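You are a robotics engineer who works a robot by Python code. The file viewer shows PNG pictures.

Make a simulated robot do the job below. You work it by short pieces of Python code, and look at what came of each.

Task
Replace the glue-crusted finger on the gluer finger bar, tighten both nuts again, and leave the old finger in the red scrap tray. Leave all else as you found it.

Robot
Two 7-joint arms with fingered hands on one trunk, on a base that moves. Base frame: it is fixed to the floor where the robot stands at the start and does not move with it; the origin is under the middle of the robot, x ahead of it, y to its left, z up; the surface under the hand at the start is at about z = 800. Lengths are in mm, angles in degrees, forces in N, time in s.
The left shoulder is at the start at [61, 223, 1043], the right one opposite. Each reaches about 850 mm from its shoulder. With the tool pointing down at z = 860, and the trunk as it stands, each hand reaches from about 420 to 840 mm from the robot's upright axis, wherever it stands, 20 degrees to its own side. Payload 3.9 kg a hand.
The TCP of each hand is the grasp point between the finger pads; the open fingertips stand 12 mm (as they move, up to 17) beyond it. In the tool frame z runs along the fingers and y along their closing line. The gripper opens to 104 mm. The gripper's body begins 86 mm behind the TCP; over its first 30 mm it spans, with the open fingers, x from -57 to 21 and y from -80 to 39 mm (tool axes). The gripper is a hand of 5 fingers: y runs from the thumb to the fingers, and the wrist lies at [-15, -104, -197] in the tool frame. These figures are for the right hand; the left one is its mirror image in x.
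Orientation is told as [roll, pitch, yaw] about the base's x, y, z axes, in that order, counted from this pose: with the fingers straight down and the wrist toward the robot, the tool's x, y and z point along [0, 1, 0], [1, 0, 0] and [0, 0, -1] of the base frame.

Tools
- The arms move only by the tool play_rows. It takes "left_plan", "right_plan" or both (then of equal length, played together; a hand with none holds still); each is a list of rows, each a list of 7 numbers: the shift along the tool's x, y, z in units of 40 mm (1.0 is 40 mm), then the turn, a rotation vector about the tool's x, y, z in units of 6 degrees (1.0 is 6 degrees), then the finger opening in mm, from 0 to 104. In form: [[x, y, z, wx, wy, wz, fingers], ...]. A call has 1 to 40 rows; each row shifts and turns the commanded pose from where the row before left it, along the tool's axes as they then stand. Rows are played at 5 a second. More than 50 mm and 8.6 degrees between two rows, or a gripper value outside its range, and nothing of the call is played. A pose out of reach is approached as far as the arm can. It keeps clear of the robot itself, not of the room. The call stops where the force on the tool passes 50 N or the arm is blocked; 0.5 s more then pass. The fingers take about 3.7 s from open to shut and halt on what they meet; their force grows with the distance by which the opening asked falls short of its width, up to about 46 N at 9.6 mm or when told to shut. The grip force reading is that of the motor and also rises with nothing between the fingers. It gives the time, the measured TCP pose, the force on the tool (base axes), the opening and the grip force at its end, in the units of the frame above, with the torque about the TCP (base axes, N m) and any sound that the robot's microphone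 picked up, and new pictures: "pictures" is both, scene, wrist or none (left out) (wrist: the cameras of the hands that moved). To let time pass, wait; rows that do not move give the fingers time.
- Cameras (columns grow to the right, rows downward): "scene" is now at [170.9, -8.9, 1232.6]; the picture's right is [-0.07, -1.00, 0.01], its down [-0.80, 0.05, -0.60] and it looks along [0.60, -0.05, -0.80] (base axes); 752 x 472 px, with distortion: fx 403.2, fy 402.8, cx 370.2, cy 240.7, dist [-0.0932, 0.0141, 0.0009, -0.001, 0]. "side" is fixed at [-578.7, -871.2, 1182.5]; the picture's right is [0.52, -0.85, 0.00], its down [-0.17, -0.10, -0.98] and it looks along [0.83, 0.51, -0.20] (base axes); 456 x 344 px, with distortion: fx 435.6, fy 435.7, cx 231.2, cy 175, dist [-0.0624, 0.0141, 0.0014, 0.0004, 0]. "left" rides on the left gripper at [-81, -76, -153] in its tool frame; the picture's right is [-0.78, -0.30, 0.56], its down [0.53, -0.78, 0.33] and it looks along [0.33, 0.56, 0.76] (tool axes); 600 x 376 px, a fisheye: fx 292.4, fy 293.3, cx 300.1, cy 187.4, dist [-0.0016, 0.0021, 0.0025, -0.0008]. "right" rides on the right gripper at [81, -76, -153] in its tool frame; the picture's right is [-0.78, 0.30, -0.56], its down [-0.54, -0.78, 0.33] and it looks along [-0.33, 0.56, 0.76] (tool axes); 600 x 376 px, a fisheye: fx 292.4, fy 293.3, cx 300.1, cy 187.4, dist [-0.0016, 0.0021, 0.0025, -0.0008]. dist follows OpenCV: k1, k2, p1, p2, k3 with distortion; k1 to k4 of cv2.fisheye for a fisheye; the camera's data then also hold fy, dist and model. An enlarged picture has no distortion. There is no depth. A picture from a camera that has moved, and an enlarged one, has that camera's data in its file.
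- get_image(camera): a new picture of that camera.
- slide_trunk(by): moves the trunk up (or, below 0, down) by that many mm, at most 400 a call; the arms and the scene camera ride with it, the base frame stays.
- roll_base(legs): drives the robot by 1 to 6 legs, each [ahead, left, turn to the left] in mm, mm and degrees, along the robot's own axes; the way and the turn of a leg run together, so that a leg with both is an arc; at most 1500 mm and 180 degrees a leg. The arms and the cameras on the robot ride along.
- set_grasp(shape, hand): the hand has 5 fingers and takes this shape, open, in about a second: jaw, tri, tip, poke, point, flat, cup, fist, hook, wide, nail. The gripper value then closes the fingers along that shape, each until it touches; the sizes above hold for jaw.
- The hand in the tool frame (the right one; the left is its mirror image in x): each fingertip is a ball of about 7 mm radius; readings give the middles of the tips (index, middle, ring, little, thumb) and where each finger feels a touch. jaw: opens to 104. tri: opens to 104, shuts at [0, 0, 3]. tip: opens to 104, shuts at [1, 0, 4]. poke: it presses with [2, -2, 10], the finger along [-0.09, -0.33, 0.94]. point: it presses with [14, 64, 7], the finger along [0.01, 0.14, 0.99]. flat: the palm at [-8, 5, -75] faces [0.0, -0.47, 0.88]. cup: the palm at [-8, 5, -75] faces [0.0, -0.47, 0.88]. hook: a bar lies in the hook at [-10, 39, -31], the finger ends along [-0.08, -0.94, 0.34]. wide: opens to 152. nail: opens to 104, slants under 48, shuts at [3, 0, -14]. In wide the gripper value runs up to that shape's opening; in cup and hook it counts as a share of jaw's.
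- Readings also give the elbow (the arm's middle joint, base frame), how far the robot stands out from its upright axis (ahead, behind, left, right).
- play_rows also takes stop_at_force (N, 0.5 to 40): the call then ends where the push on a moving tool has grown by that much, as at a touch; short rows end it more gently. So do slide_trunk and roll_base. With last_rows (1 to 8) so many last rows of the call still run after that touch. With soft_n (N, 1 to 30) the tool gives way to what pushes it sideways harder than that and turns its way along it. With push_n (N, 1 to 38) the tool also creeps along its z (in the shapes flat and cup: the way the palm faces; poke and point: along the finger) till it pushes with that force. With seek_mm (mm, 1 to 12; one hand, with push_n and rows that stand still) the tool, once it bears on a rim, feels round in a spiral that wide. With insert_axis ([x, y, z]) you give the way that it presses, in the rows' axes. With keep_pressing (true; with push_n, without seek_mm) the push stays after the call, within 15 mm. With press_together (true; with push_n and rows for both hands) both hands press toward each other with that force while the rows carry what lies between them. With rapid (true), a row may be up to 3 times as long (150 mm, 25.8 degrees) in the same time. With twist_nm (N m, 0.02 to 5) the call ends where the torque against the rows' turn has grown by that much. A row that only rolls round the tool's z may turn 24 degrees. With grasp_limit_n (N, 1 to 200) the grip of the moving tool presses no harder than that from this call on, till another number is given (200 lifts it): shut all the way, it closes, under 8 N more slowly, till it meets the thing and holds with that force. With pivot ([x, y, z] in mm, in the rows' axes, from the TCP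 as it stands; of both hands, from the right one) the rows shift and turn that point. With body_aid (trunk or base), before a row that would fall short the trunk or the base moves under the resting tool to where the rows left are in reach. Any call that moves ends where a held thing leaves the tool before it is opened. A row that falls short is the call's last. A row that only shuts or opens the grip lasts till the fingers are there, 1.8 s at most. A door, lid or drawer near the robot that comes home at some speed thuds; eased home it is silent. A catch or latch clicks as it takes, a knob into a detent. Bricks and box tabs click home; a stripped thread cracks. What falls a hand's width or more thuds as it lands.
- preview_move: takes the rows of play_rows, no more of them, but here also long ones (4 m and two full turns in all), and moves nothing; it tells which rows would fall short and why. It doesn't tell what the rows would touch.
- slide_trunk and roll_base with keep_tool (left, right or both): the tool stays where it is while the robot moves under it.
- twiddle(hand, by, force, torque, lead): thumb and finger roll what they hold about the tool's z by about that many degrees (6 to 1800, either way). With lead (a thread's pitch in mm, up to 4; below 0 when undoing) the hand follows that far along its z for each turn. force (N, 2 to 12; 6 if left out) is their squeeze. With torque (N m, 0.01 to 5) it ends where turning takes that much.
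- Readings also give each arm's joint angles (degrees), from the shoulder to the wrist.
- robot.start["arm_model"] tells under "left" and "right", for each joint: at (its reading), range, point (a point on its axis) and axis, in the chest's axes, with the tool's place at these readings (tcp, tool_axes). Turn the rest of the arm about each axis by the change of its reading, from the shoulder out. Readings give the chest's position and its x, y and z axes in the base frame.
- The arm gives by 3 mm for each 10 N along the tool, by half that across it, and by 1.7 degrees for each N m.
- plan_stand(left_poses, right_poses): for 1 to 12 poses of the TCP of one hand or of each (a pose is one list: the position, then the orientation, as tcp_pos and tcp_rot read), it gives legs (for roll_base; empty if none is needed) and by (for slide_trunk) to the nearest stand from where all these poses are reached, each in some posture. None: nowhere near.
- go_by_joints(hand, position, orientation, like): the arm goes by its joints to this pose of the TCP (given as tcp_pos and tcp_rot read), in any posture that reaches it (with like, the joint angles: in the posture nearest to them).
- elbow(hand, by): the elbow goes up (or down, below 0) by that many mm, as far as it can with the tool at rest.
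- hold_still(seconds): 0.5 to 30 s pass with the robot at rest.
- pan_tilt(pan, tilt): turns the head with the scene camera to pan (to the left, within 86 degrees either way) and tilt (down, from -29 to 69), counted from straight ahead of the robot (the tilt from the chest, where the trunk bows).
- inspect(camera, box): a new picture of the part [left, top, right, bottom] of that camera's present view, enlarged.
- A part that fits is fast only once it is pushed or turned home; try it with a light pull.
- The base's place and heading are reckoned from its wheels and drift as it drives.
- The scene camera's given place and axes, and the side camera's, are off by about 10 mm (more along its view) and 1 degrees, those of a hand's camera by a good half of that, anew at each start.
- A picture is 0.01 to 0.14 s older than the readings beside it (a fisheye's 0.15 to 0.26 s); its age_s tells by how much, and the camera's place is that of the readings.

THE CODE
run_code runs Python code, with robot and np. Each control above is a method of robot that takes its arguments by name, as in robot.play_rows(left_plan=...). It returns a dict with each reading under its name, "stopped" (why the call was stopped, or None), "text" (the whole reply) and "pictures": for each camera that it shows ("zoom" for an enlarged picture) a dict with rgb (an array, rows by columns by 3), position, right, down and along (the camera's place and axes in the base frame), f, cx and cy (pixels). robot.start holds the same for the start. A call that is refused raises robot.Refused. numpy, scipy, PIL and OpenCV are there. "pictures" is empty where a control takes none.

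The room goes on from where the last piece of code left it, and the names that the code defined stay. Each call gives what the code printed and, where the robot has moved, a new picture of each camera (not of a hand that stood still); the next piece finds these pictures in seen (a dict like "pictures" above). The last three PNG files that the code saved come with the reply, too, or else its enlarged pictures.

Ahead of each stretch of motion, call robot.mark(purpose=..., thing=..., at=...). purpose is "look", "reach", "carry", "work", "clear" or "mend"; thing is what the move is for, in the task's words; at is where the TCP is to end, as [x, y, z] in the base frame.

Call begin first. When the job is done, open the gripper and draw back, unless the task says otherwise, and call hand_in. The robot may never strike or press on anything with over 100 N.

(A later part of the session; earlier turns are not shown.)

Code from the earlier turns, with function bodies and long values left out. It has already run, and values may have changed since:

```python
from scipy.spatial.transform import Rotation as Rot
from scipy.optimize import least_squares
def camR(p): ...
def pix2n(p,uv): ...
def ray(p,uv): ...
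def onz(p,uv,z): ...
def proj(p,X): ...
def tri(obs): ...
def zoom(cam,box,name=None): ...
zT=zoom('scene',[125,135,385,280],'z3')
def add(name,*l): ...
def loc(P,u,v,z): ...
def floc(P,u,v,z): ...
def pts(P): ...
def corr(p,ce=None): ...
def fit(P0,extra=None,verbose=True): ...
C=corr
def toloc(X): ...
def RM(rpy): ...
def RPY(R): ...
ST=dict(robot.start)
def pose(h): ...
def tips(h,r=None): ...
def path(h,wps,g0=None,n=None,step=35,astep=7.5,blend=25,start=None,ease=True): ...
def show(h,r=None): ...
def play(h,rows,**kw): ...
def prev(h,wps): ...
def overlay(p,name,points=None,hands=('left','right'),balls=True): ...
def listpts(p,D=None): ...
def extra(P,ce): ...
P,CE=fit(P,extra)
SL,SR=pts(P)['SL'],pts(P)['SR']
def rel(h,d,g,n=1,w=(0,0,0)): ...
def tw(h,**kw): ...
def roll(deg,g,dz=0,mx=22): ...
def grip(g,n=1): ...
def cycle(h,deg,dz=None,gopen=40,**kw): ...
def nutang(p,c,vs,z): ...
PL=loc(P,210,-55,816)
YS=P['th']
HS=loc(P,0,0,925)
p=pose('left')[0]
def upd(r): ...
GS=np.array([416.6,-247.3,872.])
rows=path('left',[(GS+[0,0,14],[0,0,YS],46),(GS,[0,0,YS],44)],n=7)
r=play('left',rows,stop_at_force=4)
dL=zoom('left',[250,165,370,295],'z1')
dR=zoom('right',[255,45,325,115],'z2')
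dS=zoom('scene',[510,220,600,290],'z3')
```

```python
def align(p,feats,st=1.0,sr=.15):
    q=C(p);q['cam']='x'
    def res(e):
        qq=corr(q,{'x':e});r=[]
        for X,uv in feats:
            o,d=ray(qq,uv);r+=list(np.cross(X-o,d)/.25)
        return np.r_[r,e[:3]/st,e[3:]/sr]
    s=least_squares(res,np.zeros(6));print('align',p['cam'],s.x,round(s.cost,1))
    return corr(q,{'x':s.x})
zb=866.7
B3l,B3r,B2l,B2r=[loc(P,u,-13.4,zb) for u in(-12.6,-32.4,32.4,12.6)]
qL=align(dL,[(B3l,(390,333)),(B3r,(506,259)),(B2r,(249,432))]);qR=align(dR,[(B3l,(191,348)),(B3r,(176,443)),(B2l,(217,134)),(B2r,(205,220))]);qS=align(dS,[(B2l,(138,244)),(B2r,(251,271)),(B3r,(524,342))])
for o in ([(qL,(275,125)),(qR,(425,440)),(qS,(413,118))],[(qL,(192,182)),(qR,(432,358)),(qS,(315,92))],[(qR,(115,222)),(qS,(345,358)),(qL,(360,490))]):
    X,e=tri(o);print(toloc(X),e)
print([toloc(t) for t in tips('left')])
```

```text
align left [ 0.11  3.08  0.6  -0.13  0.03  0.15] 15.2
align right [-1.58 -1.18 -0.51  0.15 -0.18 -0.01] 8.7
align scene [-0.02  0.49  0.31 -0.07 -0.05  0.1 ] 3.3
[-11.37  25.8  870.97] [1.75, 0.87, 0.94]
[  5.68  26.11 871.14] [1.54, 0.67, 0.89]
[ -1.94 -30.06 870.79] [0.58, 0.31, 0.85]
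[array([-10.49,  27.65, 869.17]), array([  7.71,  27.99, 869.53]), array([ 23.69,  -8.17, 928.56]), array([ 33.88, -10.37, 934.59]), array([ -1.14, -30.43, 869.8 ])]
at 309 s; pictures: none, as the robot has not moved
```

```python
def dloc(u,v,z=0): return loc(P,u,v,z)-loc(P,0,0,0)
r=play('left',rel('left',dloc(2,1.7,-.9),30)+grip(10,4),grasp_limit_n=22);print(r.get('left_mean force'))
GS_hold=dict(ST)
eL=zoom('left',[250,165,370,295],'z1')
eR=zoom('right',[255,45,325,115],'z2')
eL2=zoom('left',[420,85,500,165],'z3')
eL3=zoom('left',[170,265,235,330])
```

```text
left t 310.5 pos [419.4, -246.4, 870.9] rot [0.2, -0.1, -23.3] F [-0.3, -1.0, 0.7] T [-0.01, 0.03, -0.01] w 17.1 gf 22.3 stop None
  tips [[-8.8, 14.9, 3.9], [8.8, 15.9, 3.9], [24.7, -7.1, -63.4], [35.9, -7.6, -68.7], [0.6, -17.7, 3.4]] q [106.5, -16.3, -92.3, 84.9, -120.0, 79.6, -97.7] elb [363.8, 110.7, 1087.1] {'left_touch': [[-8.9, 10.1, 4.0], [10.7, 10.7, 4.3], None, None, [0.2, -12.4, 3.4]]}
[0.37, -0.06, 0.29]
at 311 s; pictures: scene, left, side, z1.png, z2.png, z3.png
```

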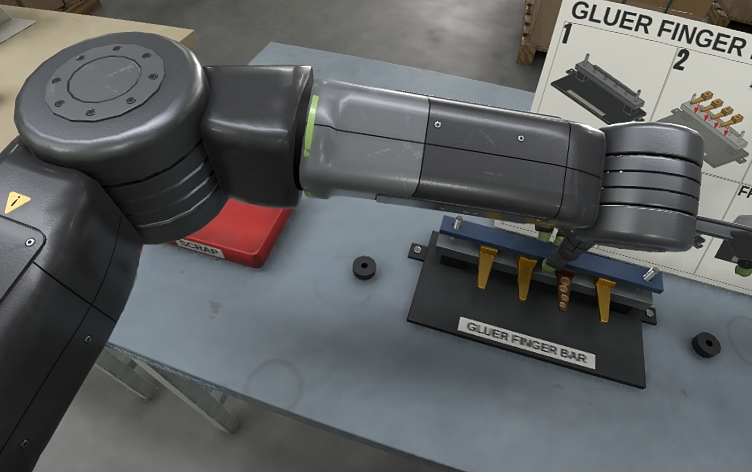

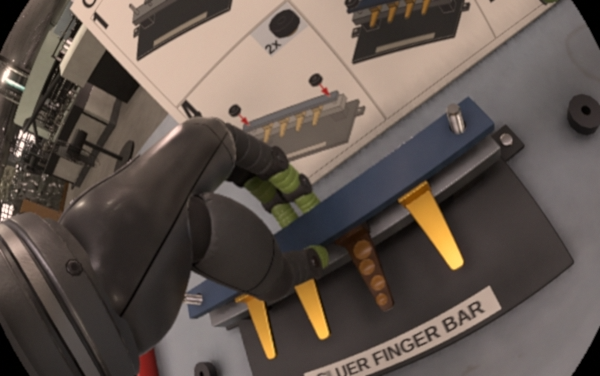

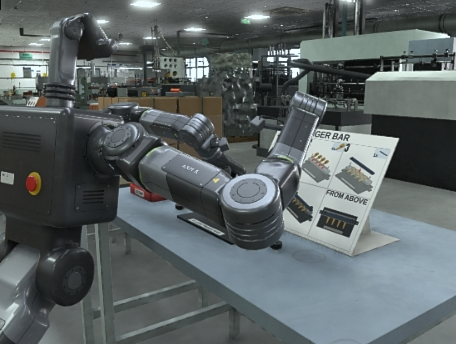

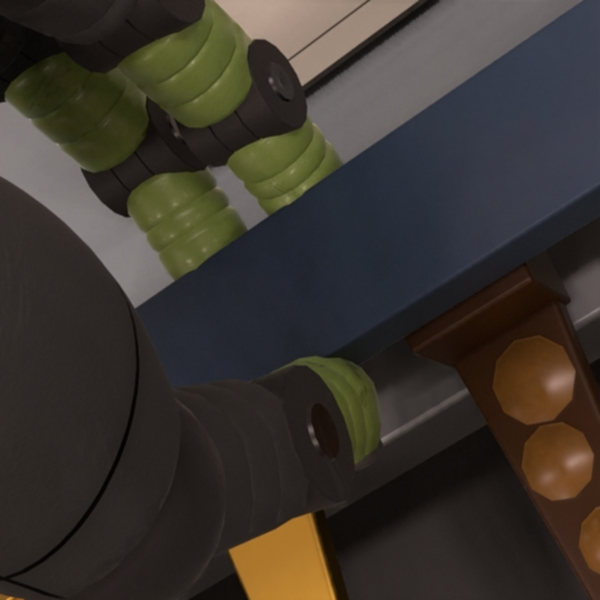

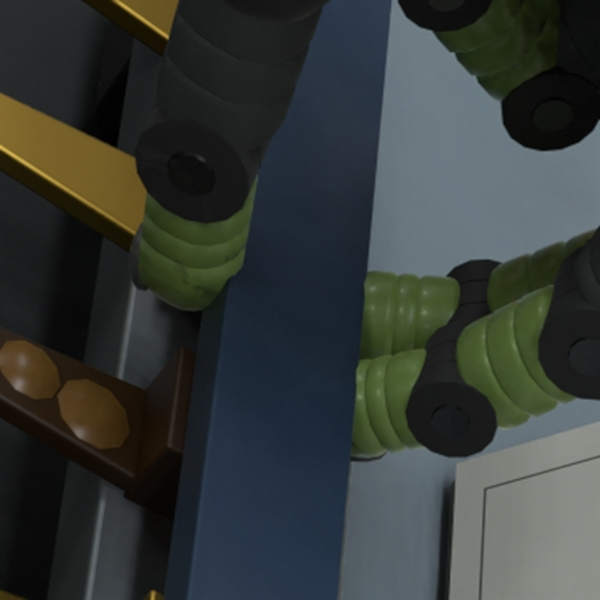

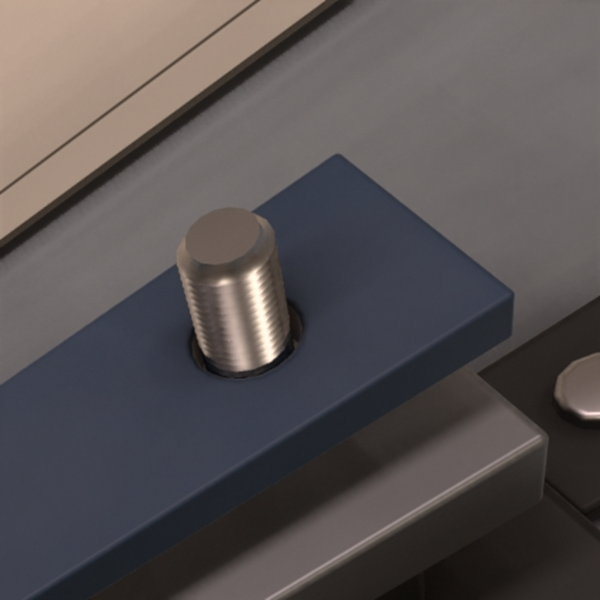

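```python
HOLD=loc(P,450,-175,860)
robot.mark(purpose='carry',thing='clamp strip of the finger bar',at=HOLD.tolist())
r=play('left',rel('left',[0,0,8],10,3)+rel('left',[0,0,26],10,6),stop_at_force=9)
GS_up=dict(ST)
fL2=zoom('left',[420,85,500,165],'z1')
fL3=zoom('left',[170,265,235,330],'z2')
fR=zoom('right',[215,0,345,200],'z3')
fS1=zoom('scene',[420,180,510,250]);fS2=zoom('scene',[620,235,710,305])
```

```text
left t 312.7 pos [417.5, -245.5, 904.1] rot [0.2, -0.2, -23.3] F [0.1, 0.2, -1.3] T [0.01, 0.01, 0.01] w 15.6 gf 22.1 stop None
  tips [[-8.8, 14.9, 3.9], [8.1, 15.4, 4.0], [24.8, -5.4, -64.9], [37.4, -6.4, -69.8], [0.6, -17.7, 3.4]] q [109.8, -16.0, -88.9, 84.5, -116.8, 81.7, -99.7] elb [364.1, 113.7, 1106.4] {'left_touch': [[-9.1, 11.2, 4.1], [8.9, 10.9, 3.9], None, None, [-0.4, -13.2, 3.0]]}
at 313 s; pictures: scene, left, side, z1.png, z2.png, z3.png
```

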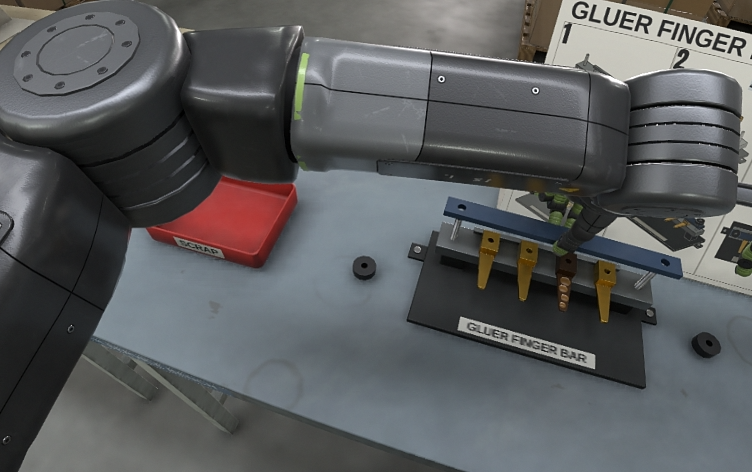

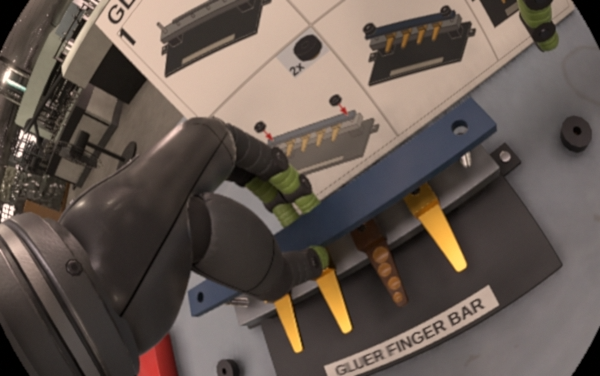

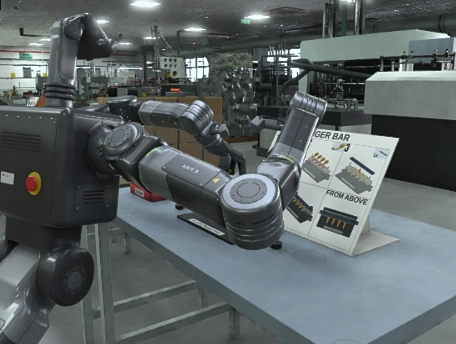

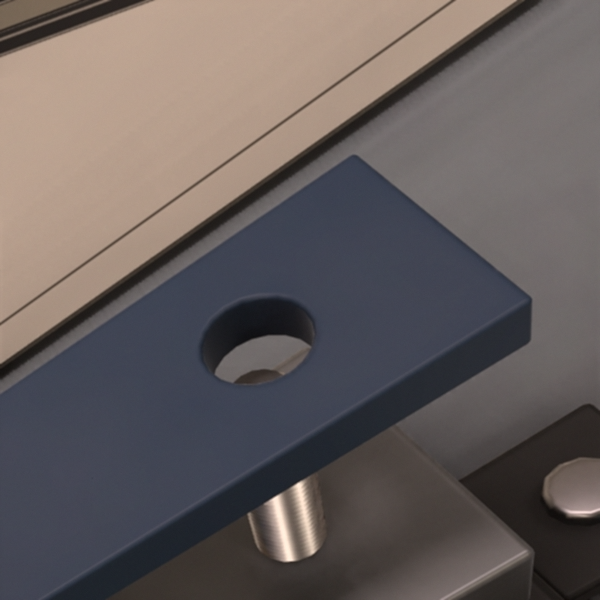

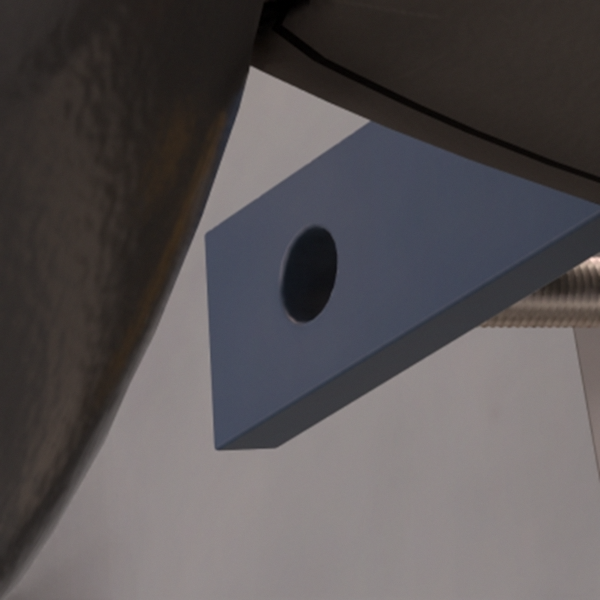

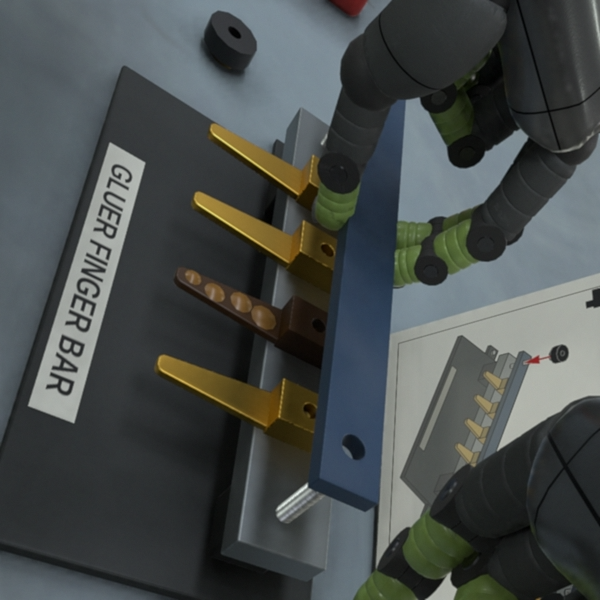

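```python
r=play('left',path('left',[(loc(P,0,-4,925),[0,0,YS],10),(loc(P,40,-50,935),[0,0,YS],10),(loc(P,300,-165,920),[0,0,YS],10),(HOLD,[0,0,YS],10)],g0=10,step=30))
GF=loc(P,-22.5,-2.3,864.3)+[2.0,0.8,0]
robot.mark(purpose='reach',thing='glue-crusted finger',at=GF.tolist())
r=upd(robot.set_grasp(shape='tri',hand='right'))
YF=P['th']+90
r=play('right',path('right',[(GF+dloc(-50,0,75),[0,0,YF-2],50),(GF+[0,0,55],[0,0,YF],36),(GF+[0,0,24],[0,0,YF],27)],n=14))
gR=zoom('right',[210,165,350,305],'z1')
gS=zoom('scene',[520,215,640,305],'z2')
gD=zoom('side',[195,165,280,220],'z3')
```

```text
left t 317.8 pos [431.4, 233.0, 860.4] rot [-0.2, 0.2, -22.8] F [0.5, 0.1, -0.2] T [0.0, 0.0, -0.03] w 15.5 gf 21.6 stop None
  tips [[-8.8, 14.9, 3.9], [8.1, 15.4, 4.0], [24.9, -3.9, -65.2], [37.4, -6.4, -69.8], [-1.0, -18.3, 2.9]] q [100.5, 74.8, -87.3, 133.0, -110.6, 62.7, -139.4] elb [164.9, 533.6, 1047.1] {'left_touch': [[-9.0, 11.5, 4.1], [7.8, 11.1, 4.2], None, None, [-1.7, -12.5, 3.0]]}
right t 322.7 pos [408.6, -267.4, 888.7] rot [0.0, -0.1, 66.9] F [-0.3, 0.4, -0.3] T [0.02, 0.02, 0.04] w 29.1 gf 0.0 stop None
  tips [[9.3, 19.8, 3.7], [-9.2, 21.6, 3.6], [-25.5, -7.8, -55.2], [-36.4, -7.9, -61.4], [0.1, -22.2, 2.8]] q [133.8, 79.3, -118.7, 119.0, 117.1, -59.1, -33.9] elb [132.0, -542.3, 1078.6] {'left_touch': [[-9.3, 10.8, 4.3], [8.9, 11.2, 3.6], None, None, [-0.1, -13.7, 3.3]]}
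at 323 s; pictures: scene, right, left, side, z1.png, z2.png, z3.png
```

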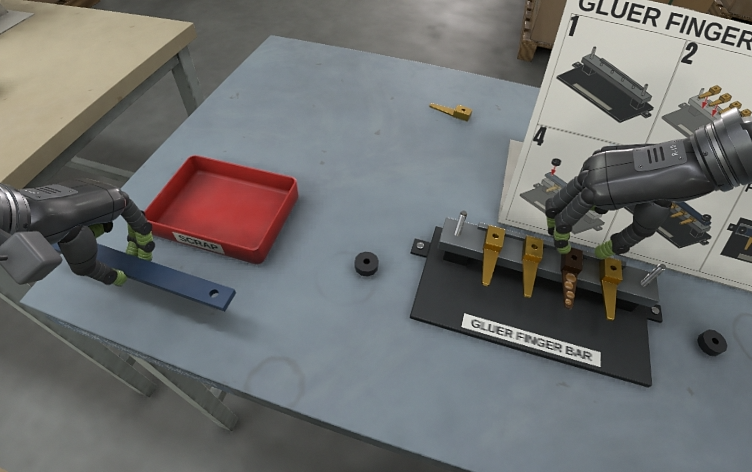

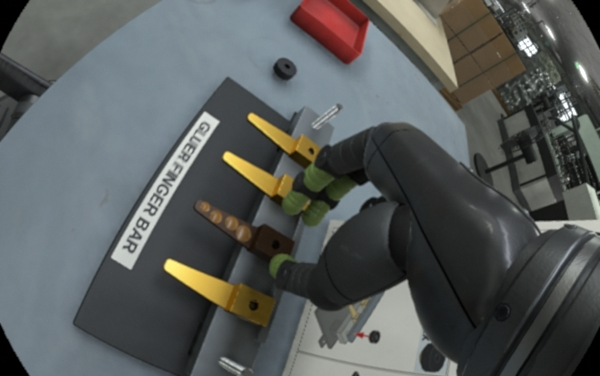

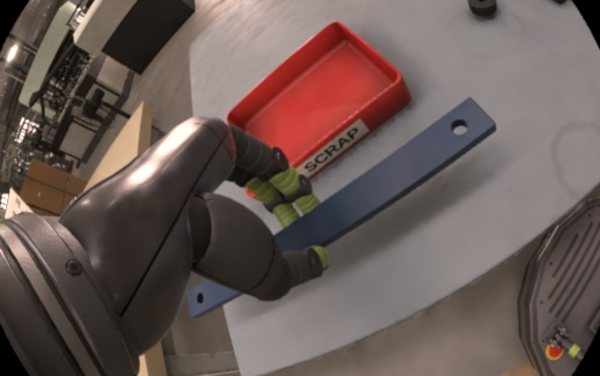

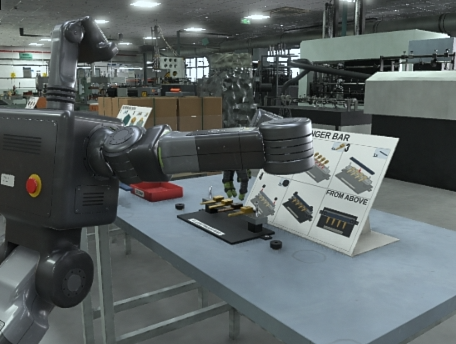

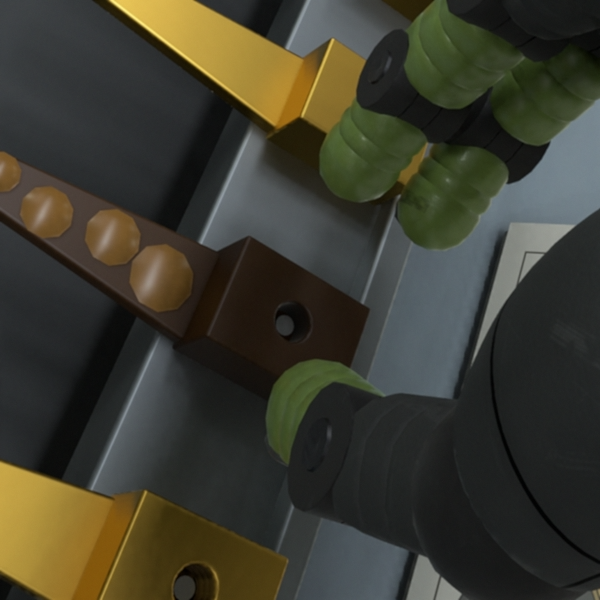

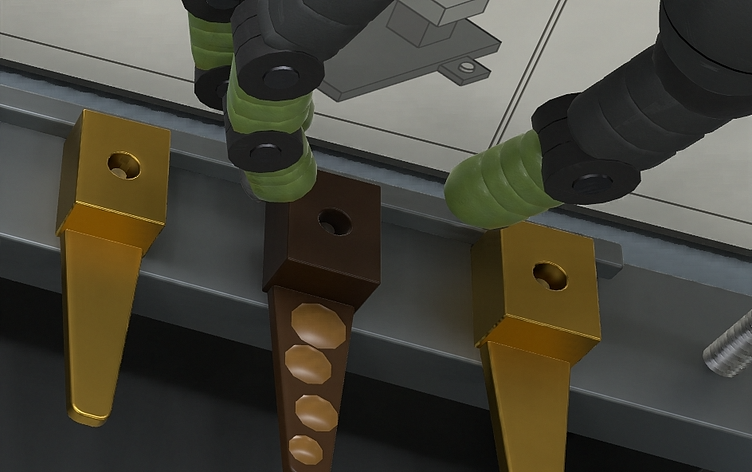

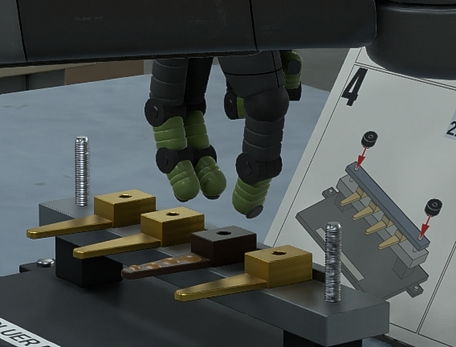

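```python
def blk(u0,z=866.7): return dict(H=loc(P,u0,0,z),FL=loc(P,u0+10,-13.7,z),FR=loc(P,u0-10,-13.7,z),BL=loc(P,u0+10,13.9,z),BR=loc(P,u0-10,13.9,z))
b2,b3,b4=blk(22.5),blk(-22.5),blk(-67.5)
qR=align(gR,[(b3['H'],(293,322)),(b3['FL'],(250,237)),(b3['FR'],(208,337)),(b3['BL'],(369,309)),(b4['FL'],(145,491)),(b4['BL'],(288,560)),(b2['FL'],(333,39))])
qS=align(gS,[(b3['H'],(335,222)),(b2['H'],(124,165)),(b4['H'],(550,276)),(b3['FL'],(288,260)),(b3['FR'],(379,283)),(b3['BR'],(381,185)),(b2['BL'],(83,109)),(b4['FR'],(601,339))])
qD=align(gD,[(b3['H'],(225,233)),(b2['H'],(173,213)),(b4['H'],(282,254)),(SL,(82,137)),(SR,(334,223))])
for o in ([(qR,(358,165)),(qS,(283,170)),(qD,(186,187))],[(qR,(438,211)),(qD,(213,184))],[(qS,(478,193)),(qD,(247,201))]):
    X,e=tri(o);print(toloc(X),e)
print([toloc(t) for t in tips('right')])
X,e=tri([(qR,(285,326)),(qS,(326,232))]);print('pin top',toloc(X),e)
for z in(856,858,860): print(z,toloc(onz(qS,(622,266),z)),toloc(onz(qS,(620,244),z)))
print(toloc(onz(qS,(610,280),852.4)))
print([toloc(onz(qR,uv,866.7)) for uv in [(274,320),(312,324),(292,302),(294,343)]])
print([toloc(onz(qR,uv,861)) for uv in [(276,325),(294,327)]])
```

```text
align right [ 0.44 -3.45  2.47  0.19  0.16  0.1 ] 24.8
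align scene [ 2.   -0.08  3.2   0.1  -0.08  0.09] 29.7
align side [-1.45 -0.72  1.58 -0.03  0.04  0.05] 56.0
[ -2.15  -9.36 888.73] [0.43, 0.58, 0.89]
[  0.63   9.28 886.48] [0.19, 0.19]
[-42.77  -0.99 888.08] [0.1, 0.1]
[array([ -1.55,  -9.59, 885.03]), array([  0.27,   8.91, 885.14]), array([-29.22,  25.24, 943.89]), array([-29.32,  36.14, 950.09]), array([-43.54,  -0.35, 885.86])]
pin top [-22.37  -0.1  863.05] [0.4, 0.4]
856 [-90.06  17.68 856.  ] [-90.09  23.98 856.  ]
858 [-88.87  15.91 858.  ] [-88.9   22.18 858.  ]
860 [-87.68  14.14 860.  ] [-87.71  20.38 860.  ]
[-89.27  15.88 852.4 ]
[array([-23.7,  -3.6, 866.7]), array([-20.83,   3.4 , 866.7 ]), array([-19.16,  -1.67, 866.7 ]), array([-25.52,   1.45, 866.7 ])]
[array([-21.95,  -0.51, 861.  ]), array([-20.59,   2.89, 861.  ])]
at 323 s; pictures: none, as the robot has not moved
```

```python
p=pose('right')[0];T=p+dloc(-.5,-1.9,-25.3)
r=play('right',path('right',[(T+[0,0,12],[0,0,YF],26),(T,[0,0,YF],26)],g0=26,n=6,blend=5),stop_at_force=3)
if r['stopped'] is None:
    r=play('right',grip(8,4),grasp_limit_n=16);print(r.get('right_mean force'))
GF_hold=dict(ST)
hR=zoom('right',[210,165,350,305],'z1')
hS=zoom('scene',[520,215,640,305],'z2')
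hD=zoom('side',[215,180,260,215],'z3')
```

```text
right t 324.4 pos [406.4, -268.0, 865.4] rot [0.0, -0.3, 67.0] F [-0.4, -1.2, 2.9] T [0.06, -0.03, 0.02] w 24.5 gf 0.2 stop None
  tips [[9.0, 19.9, 5.3], [-8.8, 19.4, 3.6], [-25.5, -7.8, -55.2], [-36.4, -7.9, -61.4], [0.4, -21.1, 3.4]] q [130.6, 80.0, -119.7, 119.9, 114.9, -55.9, -35.1] elb [129.7, -543.5, 1073.5] {'left_touch': [[-9.2, 10.7, 3.5], [8.0, 11.2, 3.9], None, None, [-1.4, -13.3, 2.4]], 'right_touch': [None, [-8.1, 36.8, 0.9], None, None, None]}
right t 326.2 pos [406.6, -267.5, 863.9] rot [0.1, -0.2, 67.0] F [1.2, 0.8, 0.3] T [0.0, -0.01, -0.01] w 15.1 gf 16.0 stop None
  tips [[8.9, 14.1, 3.9], [-9.3, 15.0, 3.8], [-25.1, -6.7, -63.8], [-36.2, -8.1, -68.5], [-0.1, -15.6, 2.6]] q [130.6, 79.9, -119.8, 119.9, 114.8, -55.8, -35.0] elb [129.7, -545.1, 1070.8] {'left_touch': [[-9.8, 10.8, 4.4], [8.1, 11.6, 3.5], None, None, [-0.7, -12.7, 3.0]], 'right_touch': [[9.3, 9.7, 4.6], [-8.8, 10.9, 4.0], None, None, [0.5, -10.1, 3.3]]}
[0.1, 0.24, 0.47]
at 326 s; pictures: scene, right, side, z1.png, z2.png, z3.png
```

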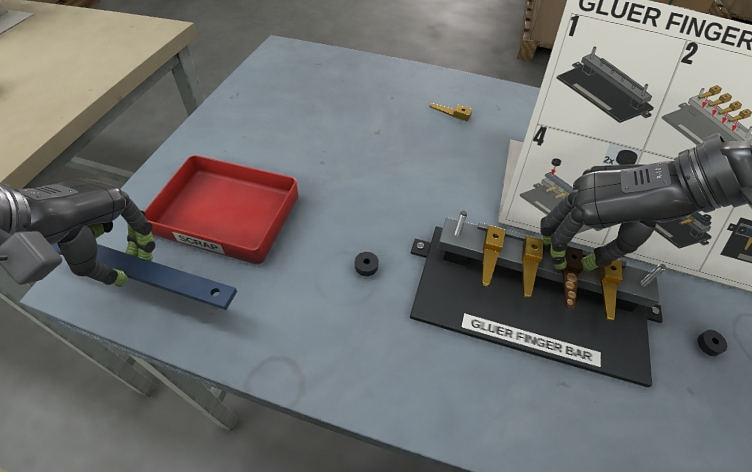

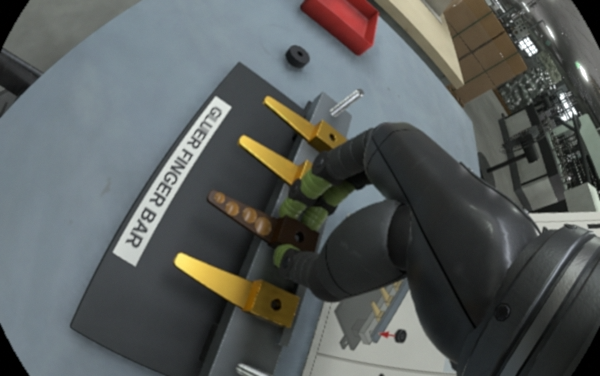

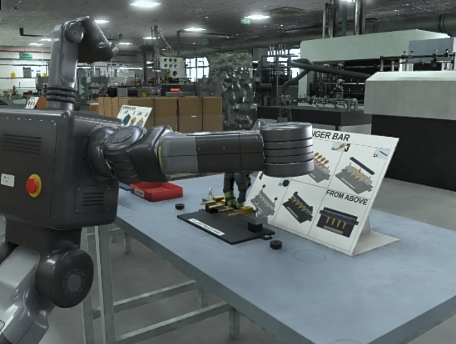

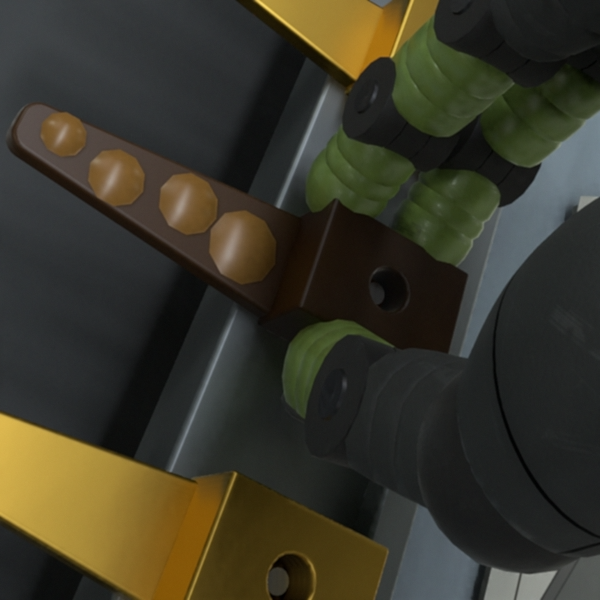

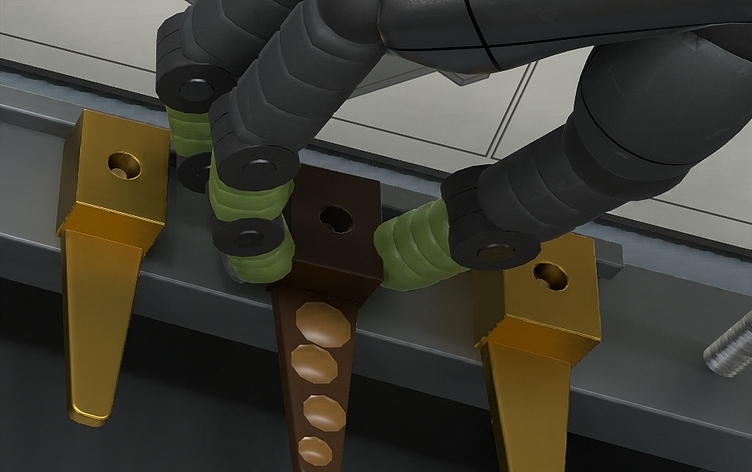

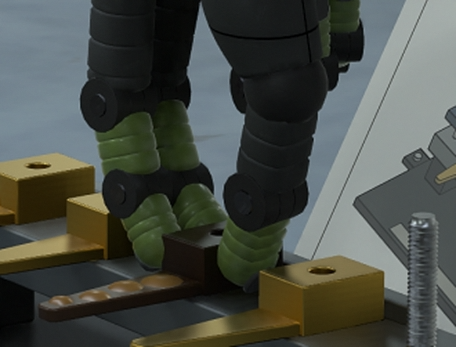

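```python
for uv in [(50,265),(203,86),(501,157),(388,360)]: print('tray rim',toloc(onz(C(zT),uv,836)))
TT=loc(P,408,-2,832)
robot.mark(purpose='carry',thing='glue-crusted finger',at=(TT-[0,0,14]).tolist())
r=play('right',rel('right',[0,0,6],8,3)+rel('right',[0,0,14],8,4),stop_at_force=8)
GF_up=dict(ST)
iR=zoom('right',[210,165,350,305],'z1')
iS=zoom('scene',[520,215,640,305],'z2')
iD=zoom('side',[215,180,260,215],'z3')
prev('right',[(loc(P,-22,-5,950),[0,0,YF]),(loc(P,380,-5,930),[0,0,YF]),(TT-[0,0,15],[0,0,YF])])
```

```text
tray rim [501.44 -92.88 836.  ]
tray rim [503.77  32.75 836.  ]
tray rim [339.74  36.38 836.  ]
tray rim [335.3  -90.98 836.  ]
right t 328.0 pos [407.2, -268.9, 883.8] rot [0.1, -0.2, 67.0] F [0.2, -0.2, -0.3] T [-0.02, -0.04, 0.01] w 15.1 gf 16.3 stop None
  tips [[8.9, 14.1, 3.9], [-9.3, 15.0, 3.8], [-25.3, -4.5, -66.3], [-36.5, -5.1, -71.3], [-0.1, -15.6, 2.6]] q [132.1, 79.8, -117.6, 119.5, 116.3, -58.7, -33.9] elb [130.6, -541.7, 1076.1] {'left_touch': [[-10.4, 11.7, 4.5], [7.6, 10.6, 2.7], None, None, [-1.0, -12.6, 3.3]], 'right_touch': [[9.3, 10.1, 4.3], [-9.5, 11.0, 4.4], None, None, [0.0, -9.8, 3.4]]}
every row is in reach
right fingertips at the last pose, as now bent (base frame): [[574.0, 145.0, 810.0], [591.0, 139.0, 810.0], [598.0, 115.0, 880.0], [609.0, 110.0, 885.0], [571.0, 115.0, 811.0]]
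at 328 s; pictures: scene, right, side, z1.png, z2.png, z3.png
```

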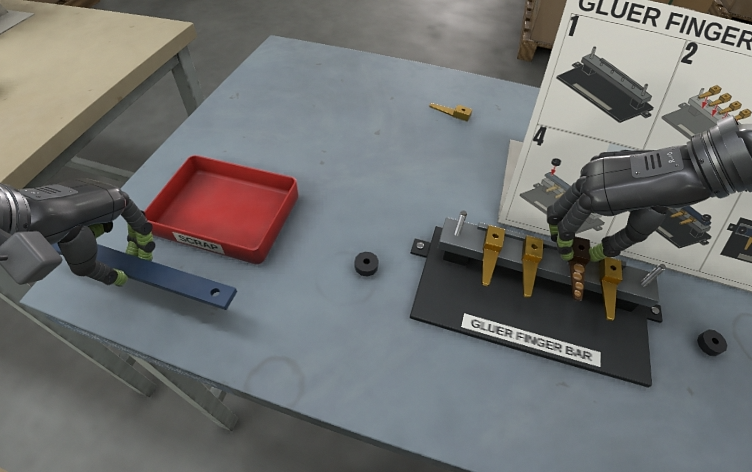

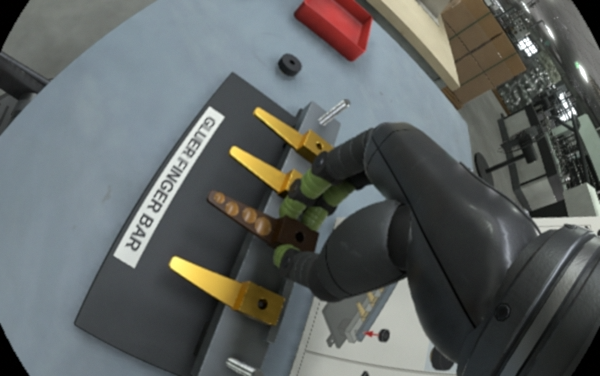

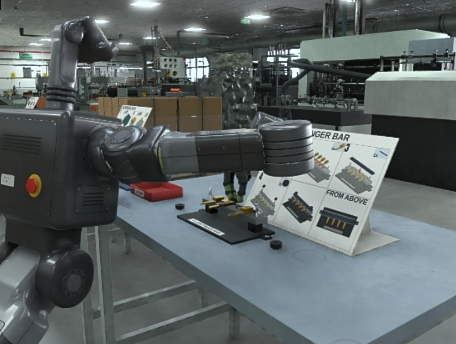

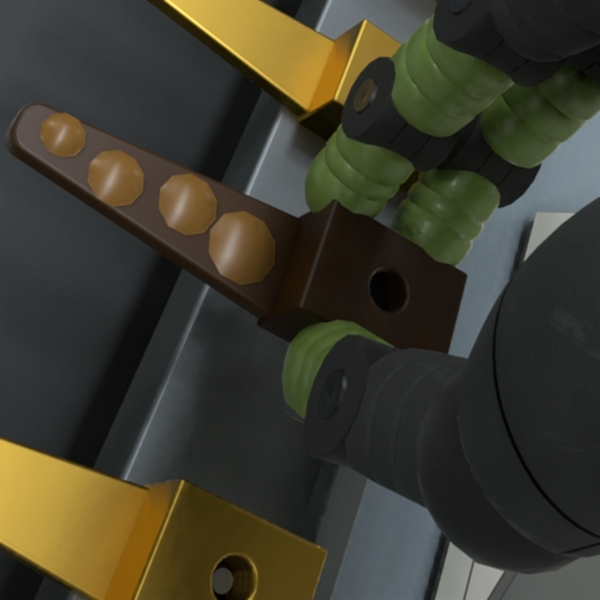

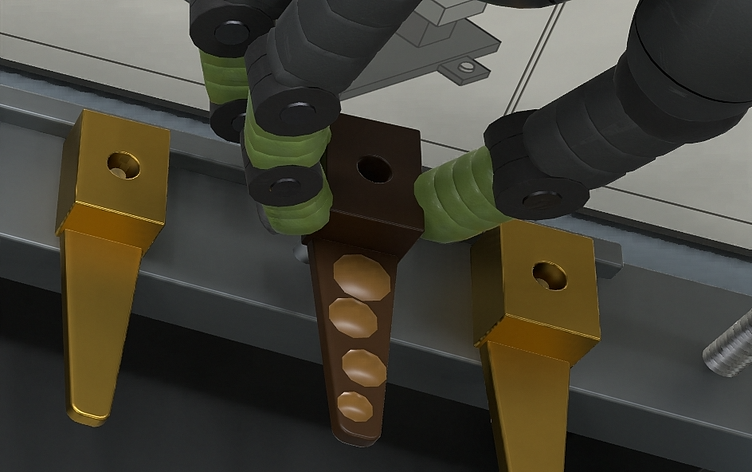

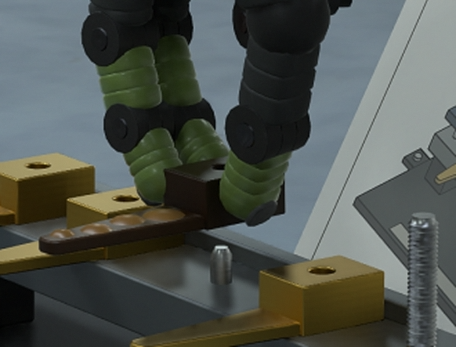

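```python
TT=loc(P,408,-8,828)
r=play('right',path('right',[(loc(P,-20,-3,915),[0,0,YF],8),(loc(P,40,-8,940),[0,0,YF],8),(loc(P,200,-8,935),[0,0,YF],8),(loc(P,400,-8,885),[0,0,YF],8),(TT,[0,0,YF],8)],g0=8,step=32))
r=play('right',rel('right',[0,0,-6],8,2)+rel('right',[0,0,-12],8,8),stop_at_force=2)
iR2=zoom('right',[180,135,380,335],'z1')
iS2=zoom('scene',[125,135,385,280],'z2')
```

```text
right t 333.0 pos [572.1, 131.5, 823.7] rot [-0.1, 0.5, 66.8] F [-0.6, 0.3, -0.8] T [0.0, 0.04, -0.02] w 13.5 gf 16.4 stop None
  tips [[8.9, 14.1, 3.9], [-9.3, 15.0, 3.8], [-25.3, -4.5, -66.3], [-36.5, -5.1, -71.3], [1.1, -14.6, 3.3]] q [111.9, 2.2, -113.2, 68.3, 115.7, -37.6, -9.5] elb [384.0, -213.5, 1100.9] {'left_touch': [[-8.0, 10.7, 4.1], [8.0, 10.0, 3.8], None, None, [-0.8, -12.8, 3.3]], 'right_touch': [[8.6, 8.6, 3.8], [-9.2, 10.1, 3.9], None, None, [1.0, -10.6, 3.2]]}
right t 334.7 pos [570.4, 129.5, 818.3] rot [0.0, 0.5, 66.8] F [0.4, -0.8, -0.3] T [0.04, 0.01, -0.03] w 14.1 gf 15.8 stop stopped in row 6 (right hand): the force on the tool changed by as much as was asked; the commanded pose now lies on the row's line, as far along as the tool got
  tips [[8.9, 14.1, 3.9], [-9.3, 15.0, 3.8], [-25.3, -4.5, -66.3], [-36.5, -5.1, -71.3], [1.1, -14.6, 3.3]] q [111.2, 2.3, -113.3, 68.5, 115.0, -37.0, -9.2] elb [384.1, -217.6, 1098.8] {'left_touch': [[-8.7, 10.2, 4.5], [8.8, 11.2, 3.6], None, None, [1.1, -13.0, 3.2]], 'right_touch': [[8.9, 8.7, 4.2], [-9.3, 9.5, 3.8], None, None, [1.3, -10.3, 2.9]]}
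at 335 s; pictures: scene, right, side, z1.png, z2.png
```

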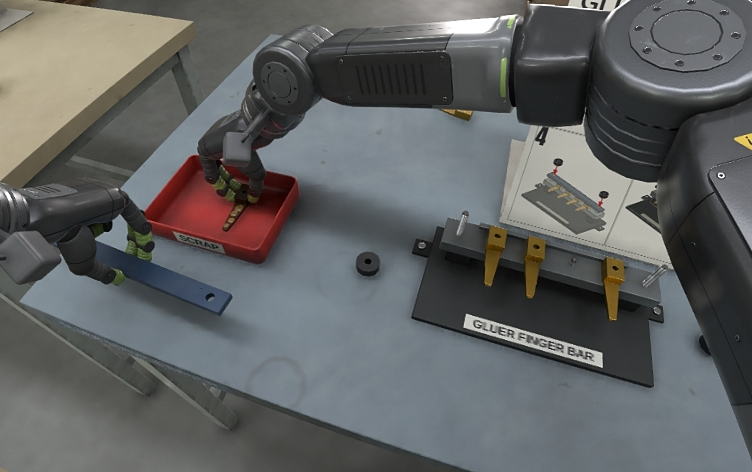

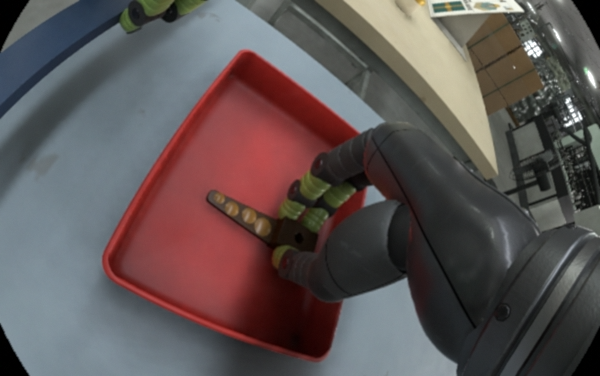

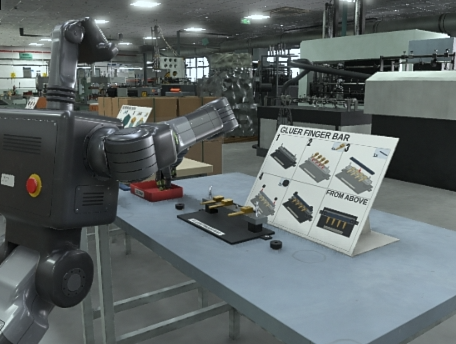

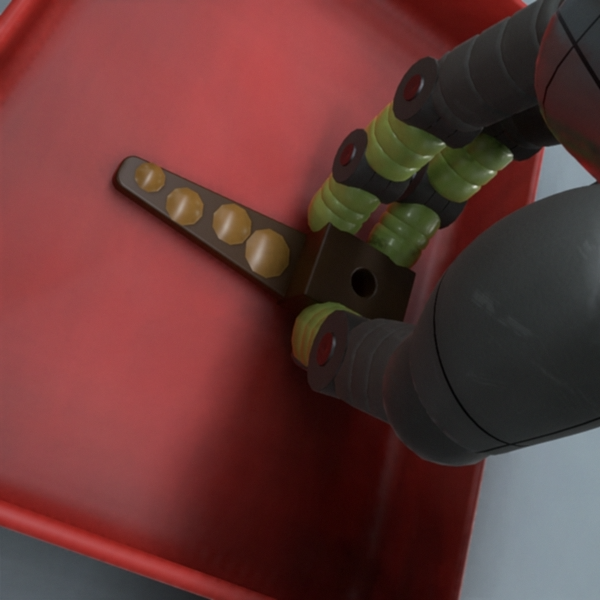

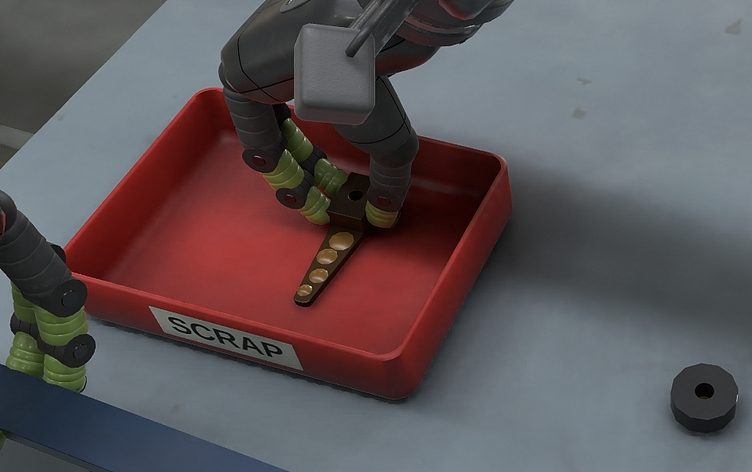

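```python
def fk(h,q=None):
    m=robot.start['arm_model'][h];q=ST[h+'_joint angles'] if q is None else q
    Pn=np.array(m['point']+[m['tcp']],float);A=np.array(m['axis'],float);Tl=np.array(m['tool_axes'],float)
    for i in range(7):
        R=Rot.from_rotvec(A[i]*np.radians(q[i]-m['at'][i])).as_matrix()
        Pn[i+1:]=(Pn[i+1:]-Pn[i])@R.T+Pn[i];A[i+1:]=A[i+1:]@R.T;Tl=Tl@R.T
    Cx=np.array(ST['chest axes']);return Pn@Cx+ST['chest position'],A@Cx,(Tl@Cx).T
PLAC=np.array([loc(P,u,78+147*s,803+265*s) for u in np.linspace(-355,57,42) for s in np.linspace(0,1,32)])
def clear(h,q=None):
    Pn,A,_=fk(h,q);out=[]
    for a,b in ((1,3),(3,4),(4,5),(5,6),(6,7)):
        L=Pn[a]+np.linspace(0,1,20)[:,None]*(Pn[b]-Pn[a]);out.append(round(np.linalg.norm(L[:,None]-PLAC[None],axis=2).min()))
    return out
robot.mark(purpose='clear',thing='glue-crusted finger in the scrap tray',at=(TT+[0,0,50]).tolist())
r=play('right',grip(29))
YN=P['fth'];GN=floc(P,2.3,0,815)
robot.mark(purpose='reach',thing='new finger',at=GN.tolist())
p=pose('right')[0]
r=play('right',path('right',[(p+[0,0,62],[0,0,YF],30),(loc(P,370,110,905),[0,0,35],34),(loc(P,225,300,875),[0,0,YN],36)],g0=29,step=32,astep=7,blend=20))
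print(clear('right'));print(fk('right')[0])
jR=zoom('right',[230,170,400,340],'z1');listpts(jR)
```

```text
right t 336.2 pos [570.4, 129.5, 818.0] rot [0.0, 0.5, 66.8] F [0.6, 0.3, -0.7] T [0.01, 0.0, -0.02] w 28.2 gf 0.0 stop None
  tips [[9.4, 22.2, 3.6], [-9.0, 21.5, 4.2], [-24.5, -6.3, -56.2], [-36.8, -7.6, -63.7], [-0.2, -23.5, 3.6]] q [111.2, 2.3, -113.4, 68.6, 114.9, -37.0, -9.1] elb [384.1, -217.6, 1098.8] {'left_touch': [[-8.3, 9.7, 4.0], [9.2, 11.5, 3.5], None, None, [0.0, -13.2, 3.2]]}
right t 340.6 pos [781.5, -157.8, 874.7] rot [0.1, 0.1, -32.4] F [-0.7, 0.1, -0.5] T [-0.02, -0.03, 0.0] w 33.8 gf 0.1 stop None
  tips [[9.5, 23.1, 3.5], [-9.1, 25.6, 3.9], [-24.5, -6.9, -55.2], [-35.6, -9.1, -61.7], [0.4, -25.9, 3.3]] q [105.2, -5.4, -116.2, 10.0, 88.6, -65.9, 53.0] elb [386.9, -175.4, 1063.7] {'left_touch': [[-8.0, 10.7, 3.9], [8.7, 10.2, 3.3], None, None, [-0.4, -12.6, 3.4]]}
[246, 180, 150, 168, 168]
[[  62.21 -149.51 1043.41]
 [  62.24 -219.01 1043.65]
 [ 159.77 -209.76 1051.96]
 [ 386.31 -170.24 1062.45]
 [ 484.41 -163.53 1072.08]
 [ 683.67 -112.54 1073.19]
 [ 711.63 -130.27 1029.2 ]
 [ 779.98 -155.74  875.9 ]]
right 903.8 {'FH': (346, 302), 'F1': (320, 251), 'F2': (387, 292), 'F3': (373, 354), 'F4': (303, 314), 'F3b': (343, 357), 'F4b': (274, 319)}
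at 341 s; pictures: scene, right, side, z1.png
```

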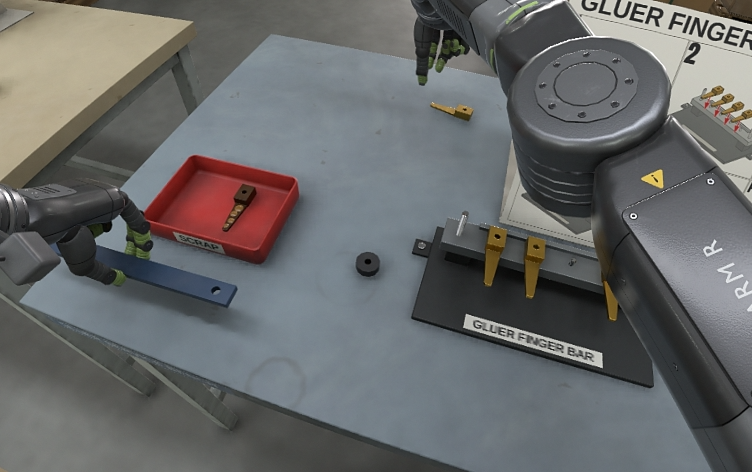

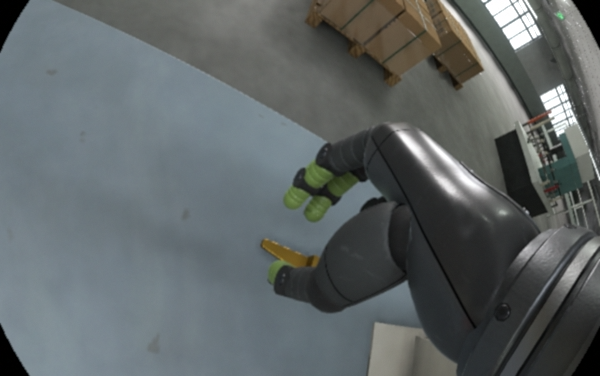

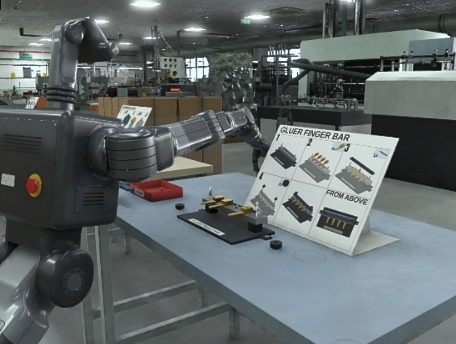

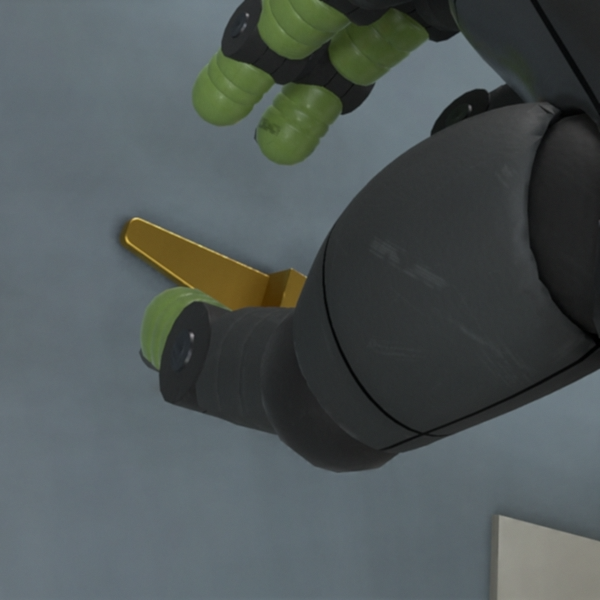

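```python
X=onz(C(jR),(292,268),817.3);dF=X-pts(P)['F1'];print(X,dF)
print('foot corner',toloc(onz(C(jR),(497,515),806)))
kS=zoom('scene',[400,45,500,135]);overlay(kS,'z1',hands=('right',));listpts(kS)
def ik(h,pos,rpy,q0=None,fix=None):
    q0=np.array(ST[h+'_joint angles'] if q0 is None else q0,float)
    def res(q):
        Pn,A,R=fk(h,q)
        r=np.r_[Pn[7]-pos,np.degrees(Rot.from_matrix(R.T@RM(rpy)).as_rotvec())*5,(q-q0)*.02]
        return np.r_[r,(q[2]-fix)] if fix is not None else r
    return least_squares(res,q0).x
for fx in (None,-135,-116,-95):
  for dz in (0,28,60):
    q=ik('right',GN+dF+[0,0,dz],[0,0,YN],fix=fx);Pn,A,_=fk('right',q);print(fx,dz,q,clear('right',q),Pn[3],Pn[5],A[5])
kD=zoom('side',[160,90,310,200],'z2')
```

```text
[ 767.93 -215.    817.3 ] [-3.71 11.51  0.19]
foot corner [ 68.5  261.18 806.  ]
z1 right 0 [241.81 118.73]
z1 right 4 [210.67 196.41]
scene 1975.8 {'FH': (443, 339), 'F1': (416, 313), 'F2': (490, 336), 'F3': (472, 367), 'F4': (397, 343), 'F3b': (463, 400), 'F4b': (389, 376)}
None 0 [ 108.41   14.43 -121.46   45.03   81.09  -59.03   71.7 ] [218, 143, 73, 103, 109] [ 382.05 -284.02 1078.97] [ 657.31 -175.97 1012.47] [ 0.47 -0.67  0.57]
None 28 [ 110.97   14.77 -120.71   45.48   82.31  -61.2    70.04] [226, 153, 81, 101, 104] [ 379.78 -285.73 1093.35] [ 657.31 -175.97 1040.47] [ 0.45 -0.69  0.57]
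None 60 [ 113.65   14.8  -119.76   45.1    83.8   -63.71   67.75] [236, 165, 92, 100, 100] [ 377.06 -285.67 1108.43] [ 657.31 -175.97 1072.47] [ 0.42 -0.72  0.56]
-135 0 [ 112.43   11.35 -134.99   45.04   93.37  -53.64   72.02] [232, 154, 78, 103, 109] [ 382.   -269.41 1098.14] [ 657.31 -175.97 1012.47] [ 0.48 -0.67  0.57]
-135 28 [ 115.27   11.52 -134.99   45.49   95.36  -55.47   70.18] [242, 166, 87, 101, 104] [ 378.77 -270.28 1113.88] [ 657.31 -175.97 1040.47] [ 0.45 -0.69  0.57]
-135 60 [ 118.22   11.4  -134.99   45.11   97.86  -57.64   67.65] [254, 179, 97, 100, 100] [ 374.85 -269.55 1130.13] [ 657.31 -175.97 1072.47] [ 0.42 -0.72  0.56]
-116 0 [ 106.62   15.38 -116.     45.03   76.4   -61.12   71.22] [212, 138, 71, 103, 109] [ 381.93 -288.49 1070.52] [ 657.31 -175.97 1012.47] [ 0.47 -0.68  0.57]
-116 28 [ 109.4    15.58 -116.     45.48   78.24  -63.03   69.68] [221, 149, 80, 101, 104] [ 380.02 -289.57 1085.97] [ 657.31 -175.97 1040.47] [ 0.45 -0.69  0.56]
-116 60 [ 112.4    15.43 -116.     45.1    80.52  -65.16   67.53] [231, 161, 91, 100, 100] [ 377.56 -288.66 1102.6 ] [ 657.31 -175.97 1072.47] [ 0.42 -0.72  0.56]
-95 0 [ 99.16  17.37 -95.02  45.03  59.19 -68.56  67.87] [193, 123, 64, 103, 109] [ 380.79 -297.85 1035.89] [ 657.32 -175.97 1012.47] [ 0.42 -0.71  0.56]
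-95 28 [101.87  17.59 -95.02  45.48  60.88 -70.62  66.61] [200, 132, 74, 101, 104] [ 380.51 -299.01 1050.96] [ 657.32 -175.97 1040.47] [ 0.41 -0.73  0.55]
-95 60 [104.94  17.42 -95.02  45.1   62.87 -72.79  64.82] [210, 144, 85, 100, 100] [ 379.91 -298.02 1067.98] [ 657.31 -175.97 1072.47] [ 0.38 -0.75  0.54]
at 341 s; pictures: z1.png, z2.png
```

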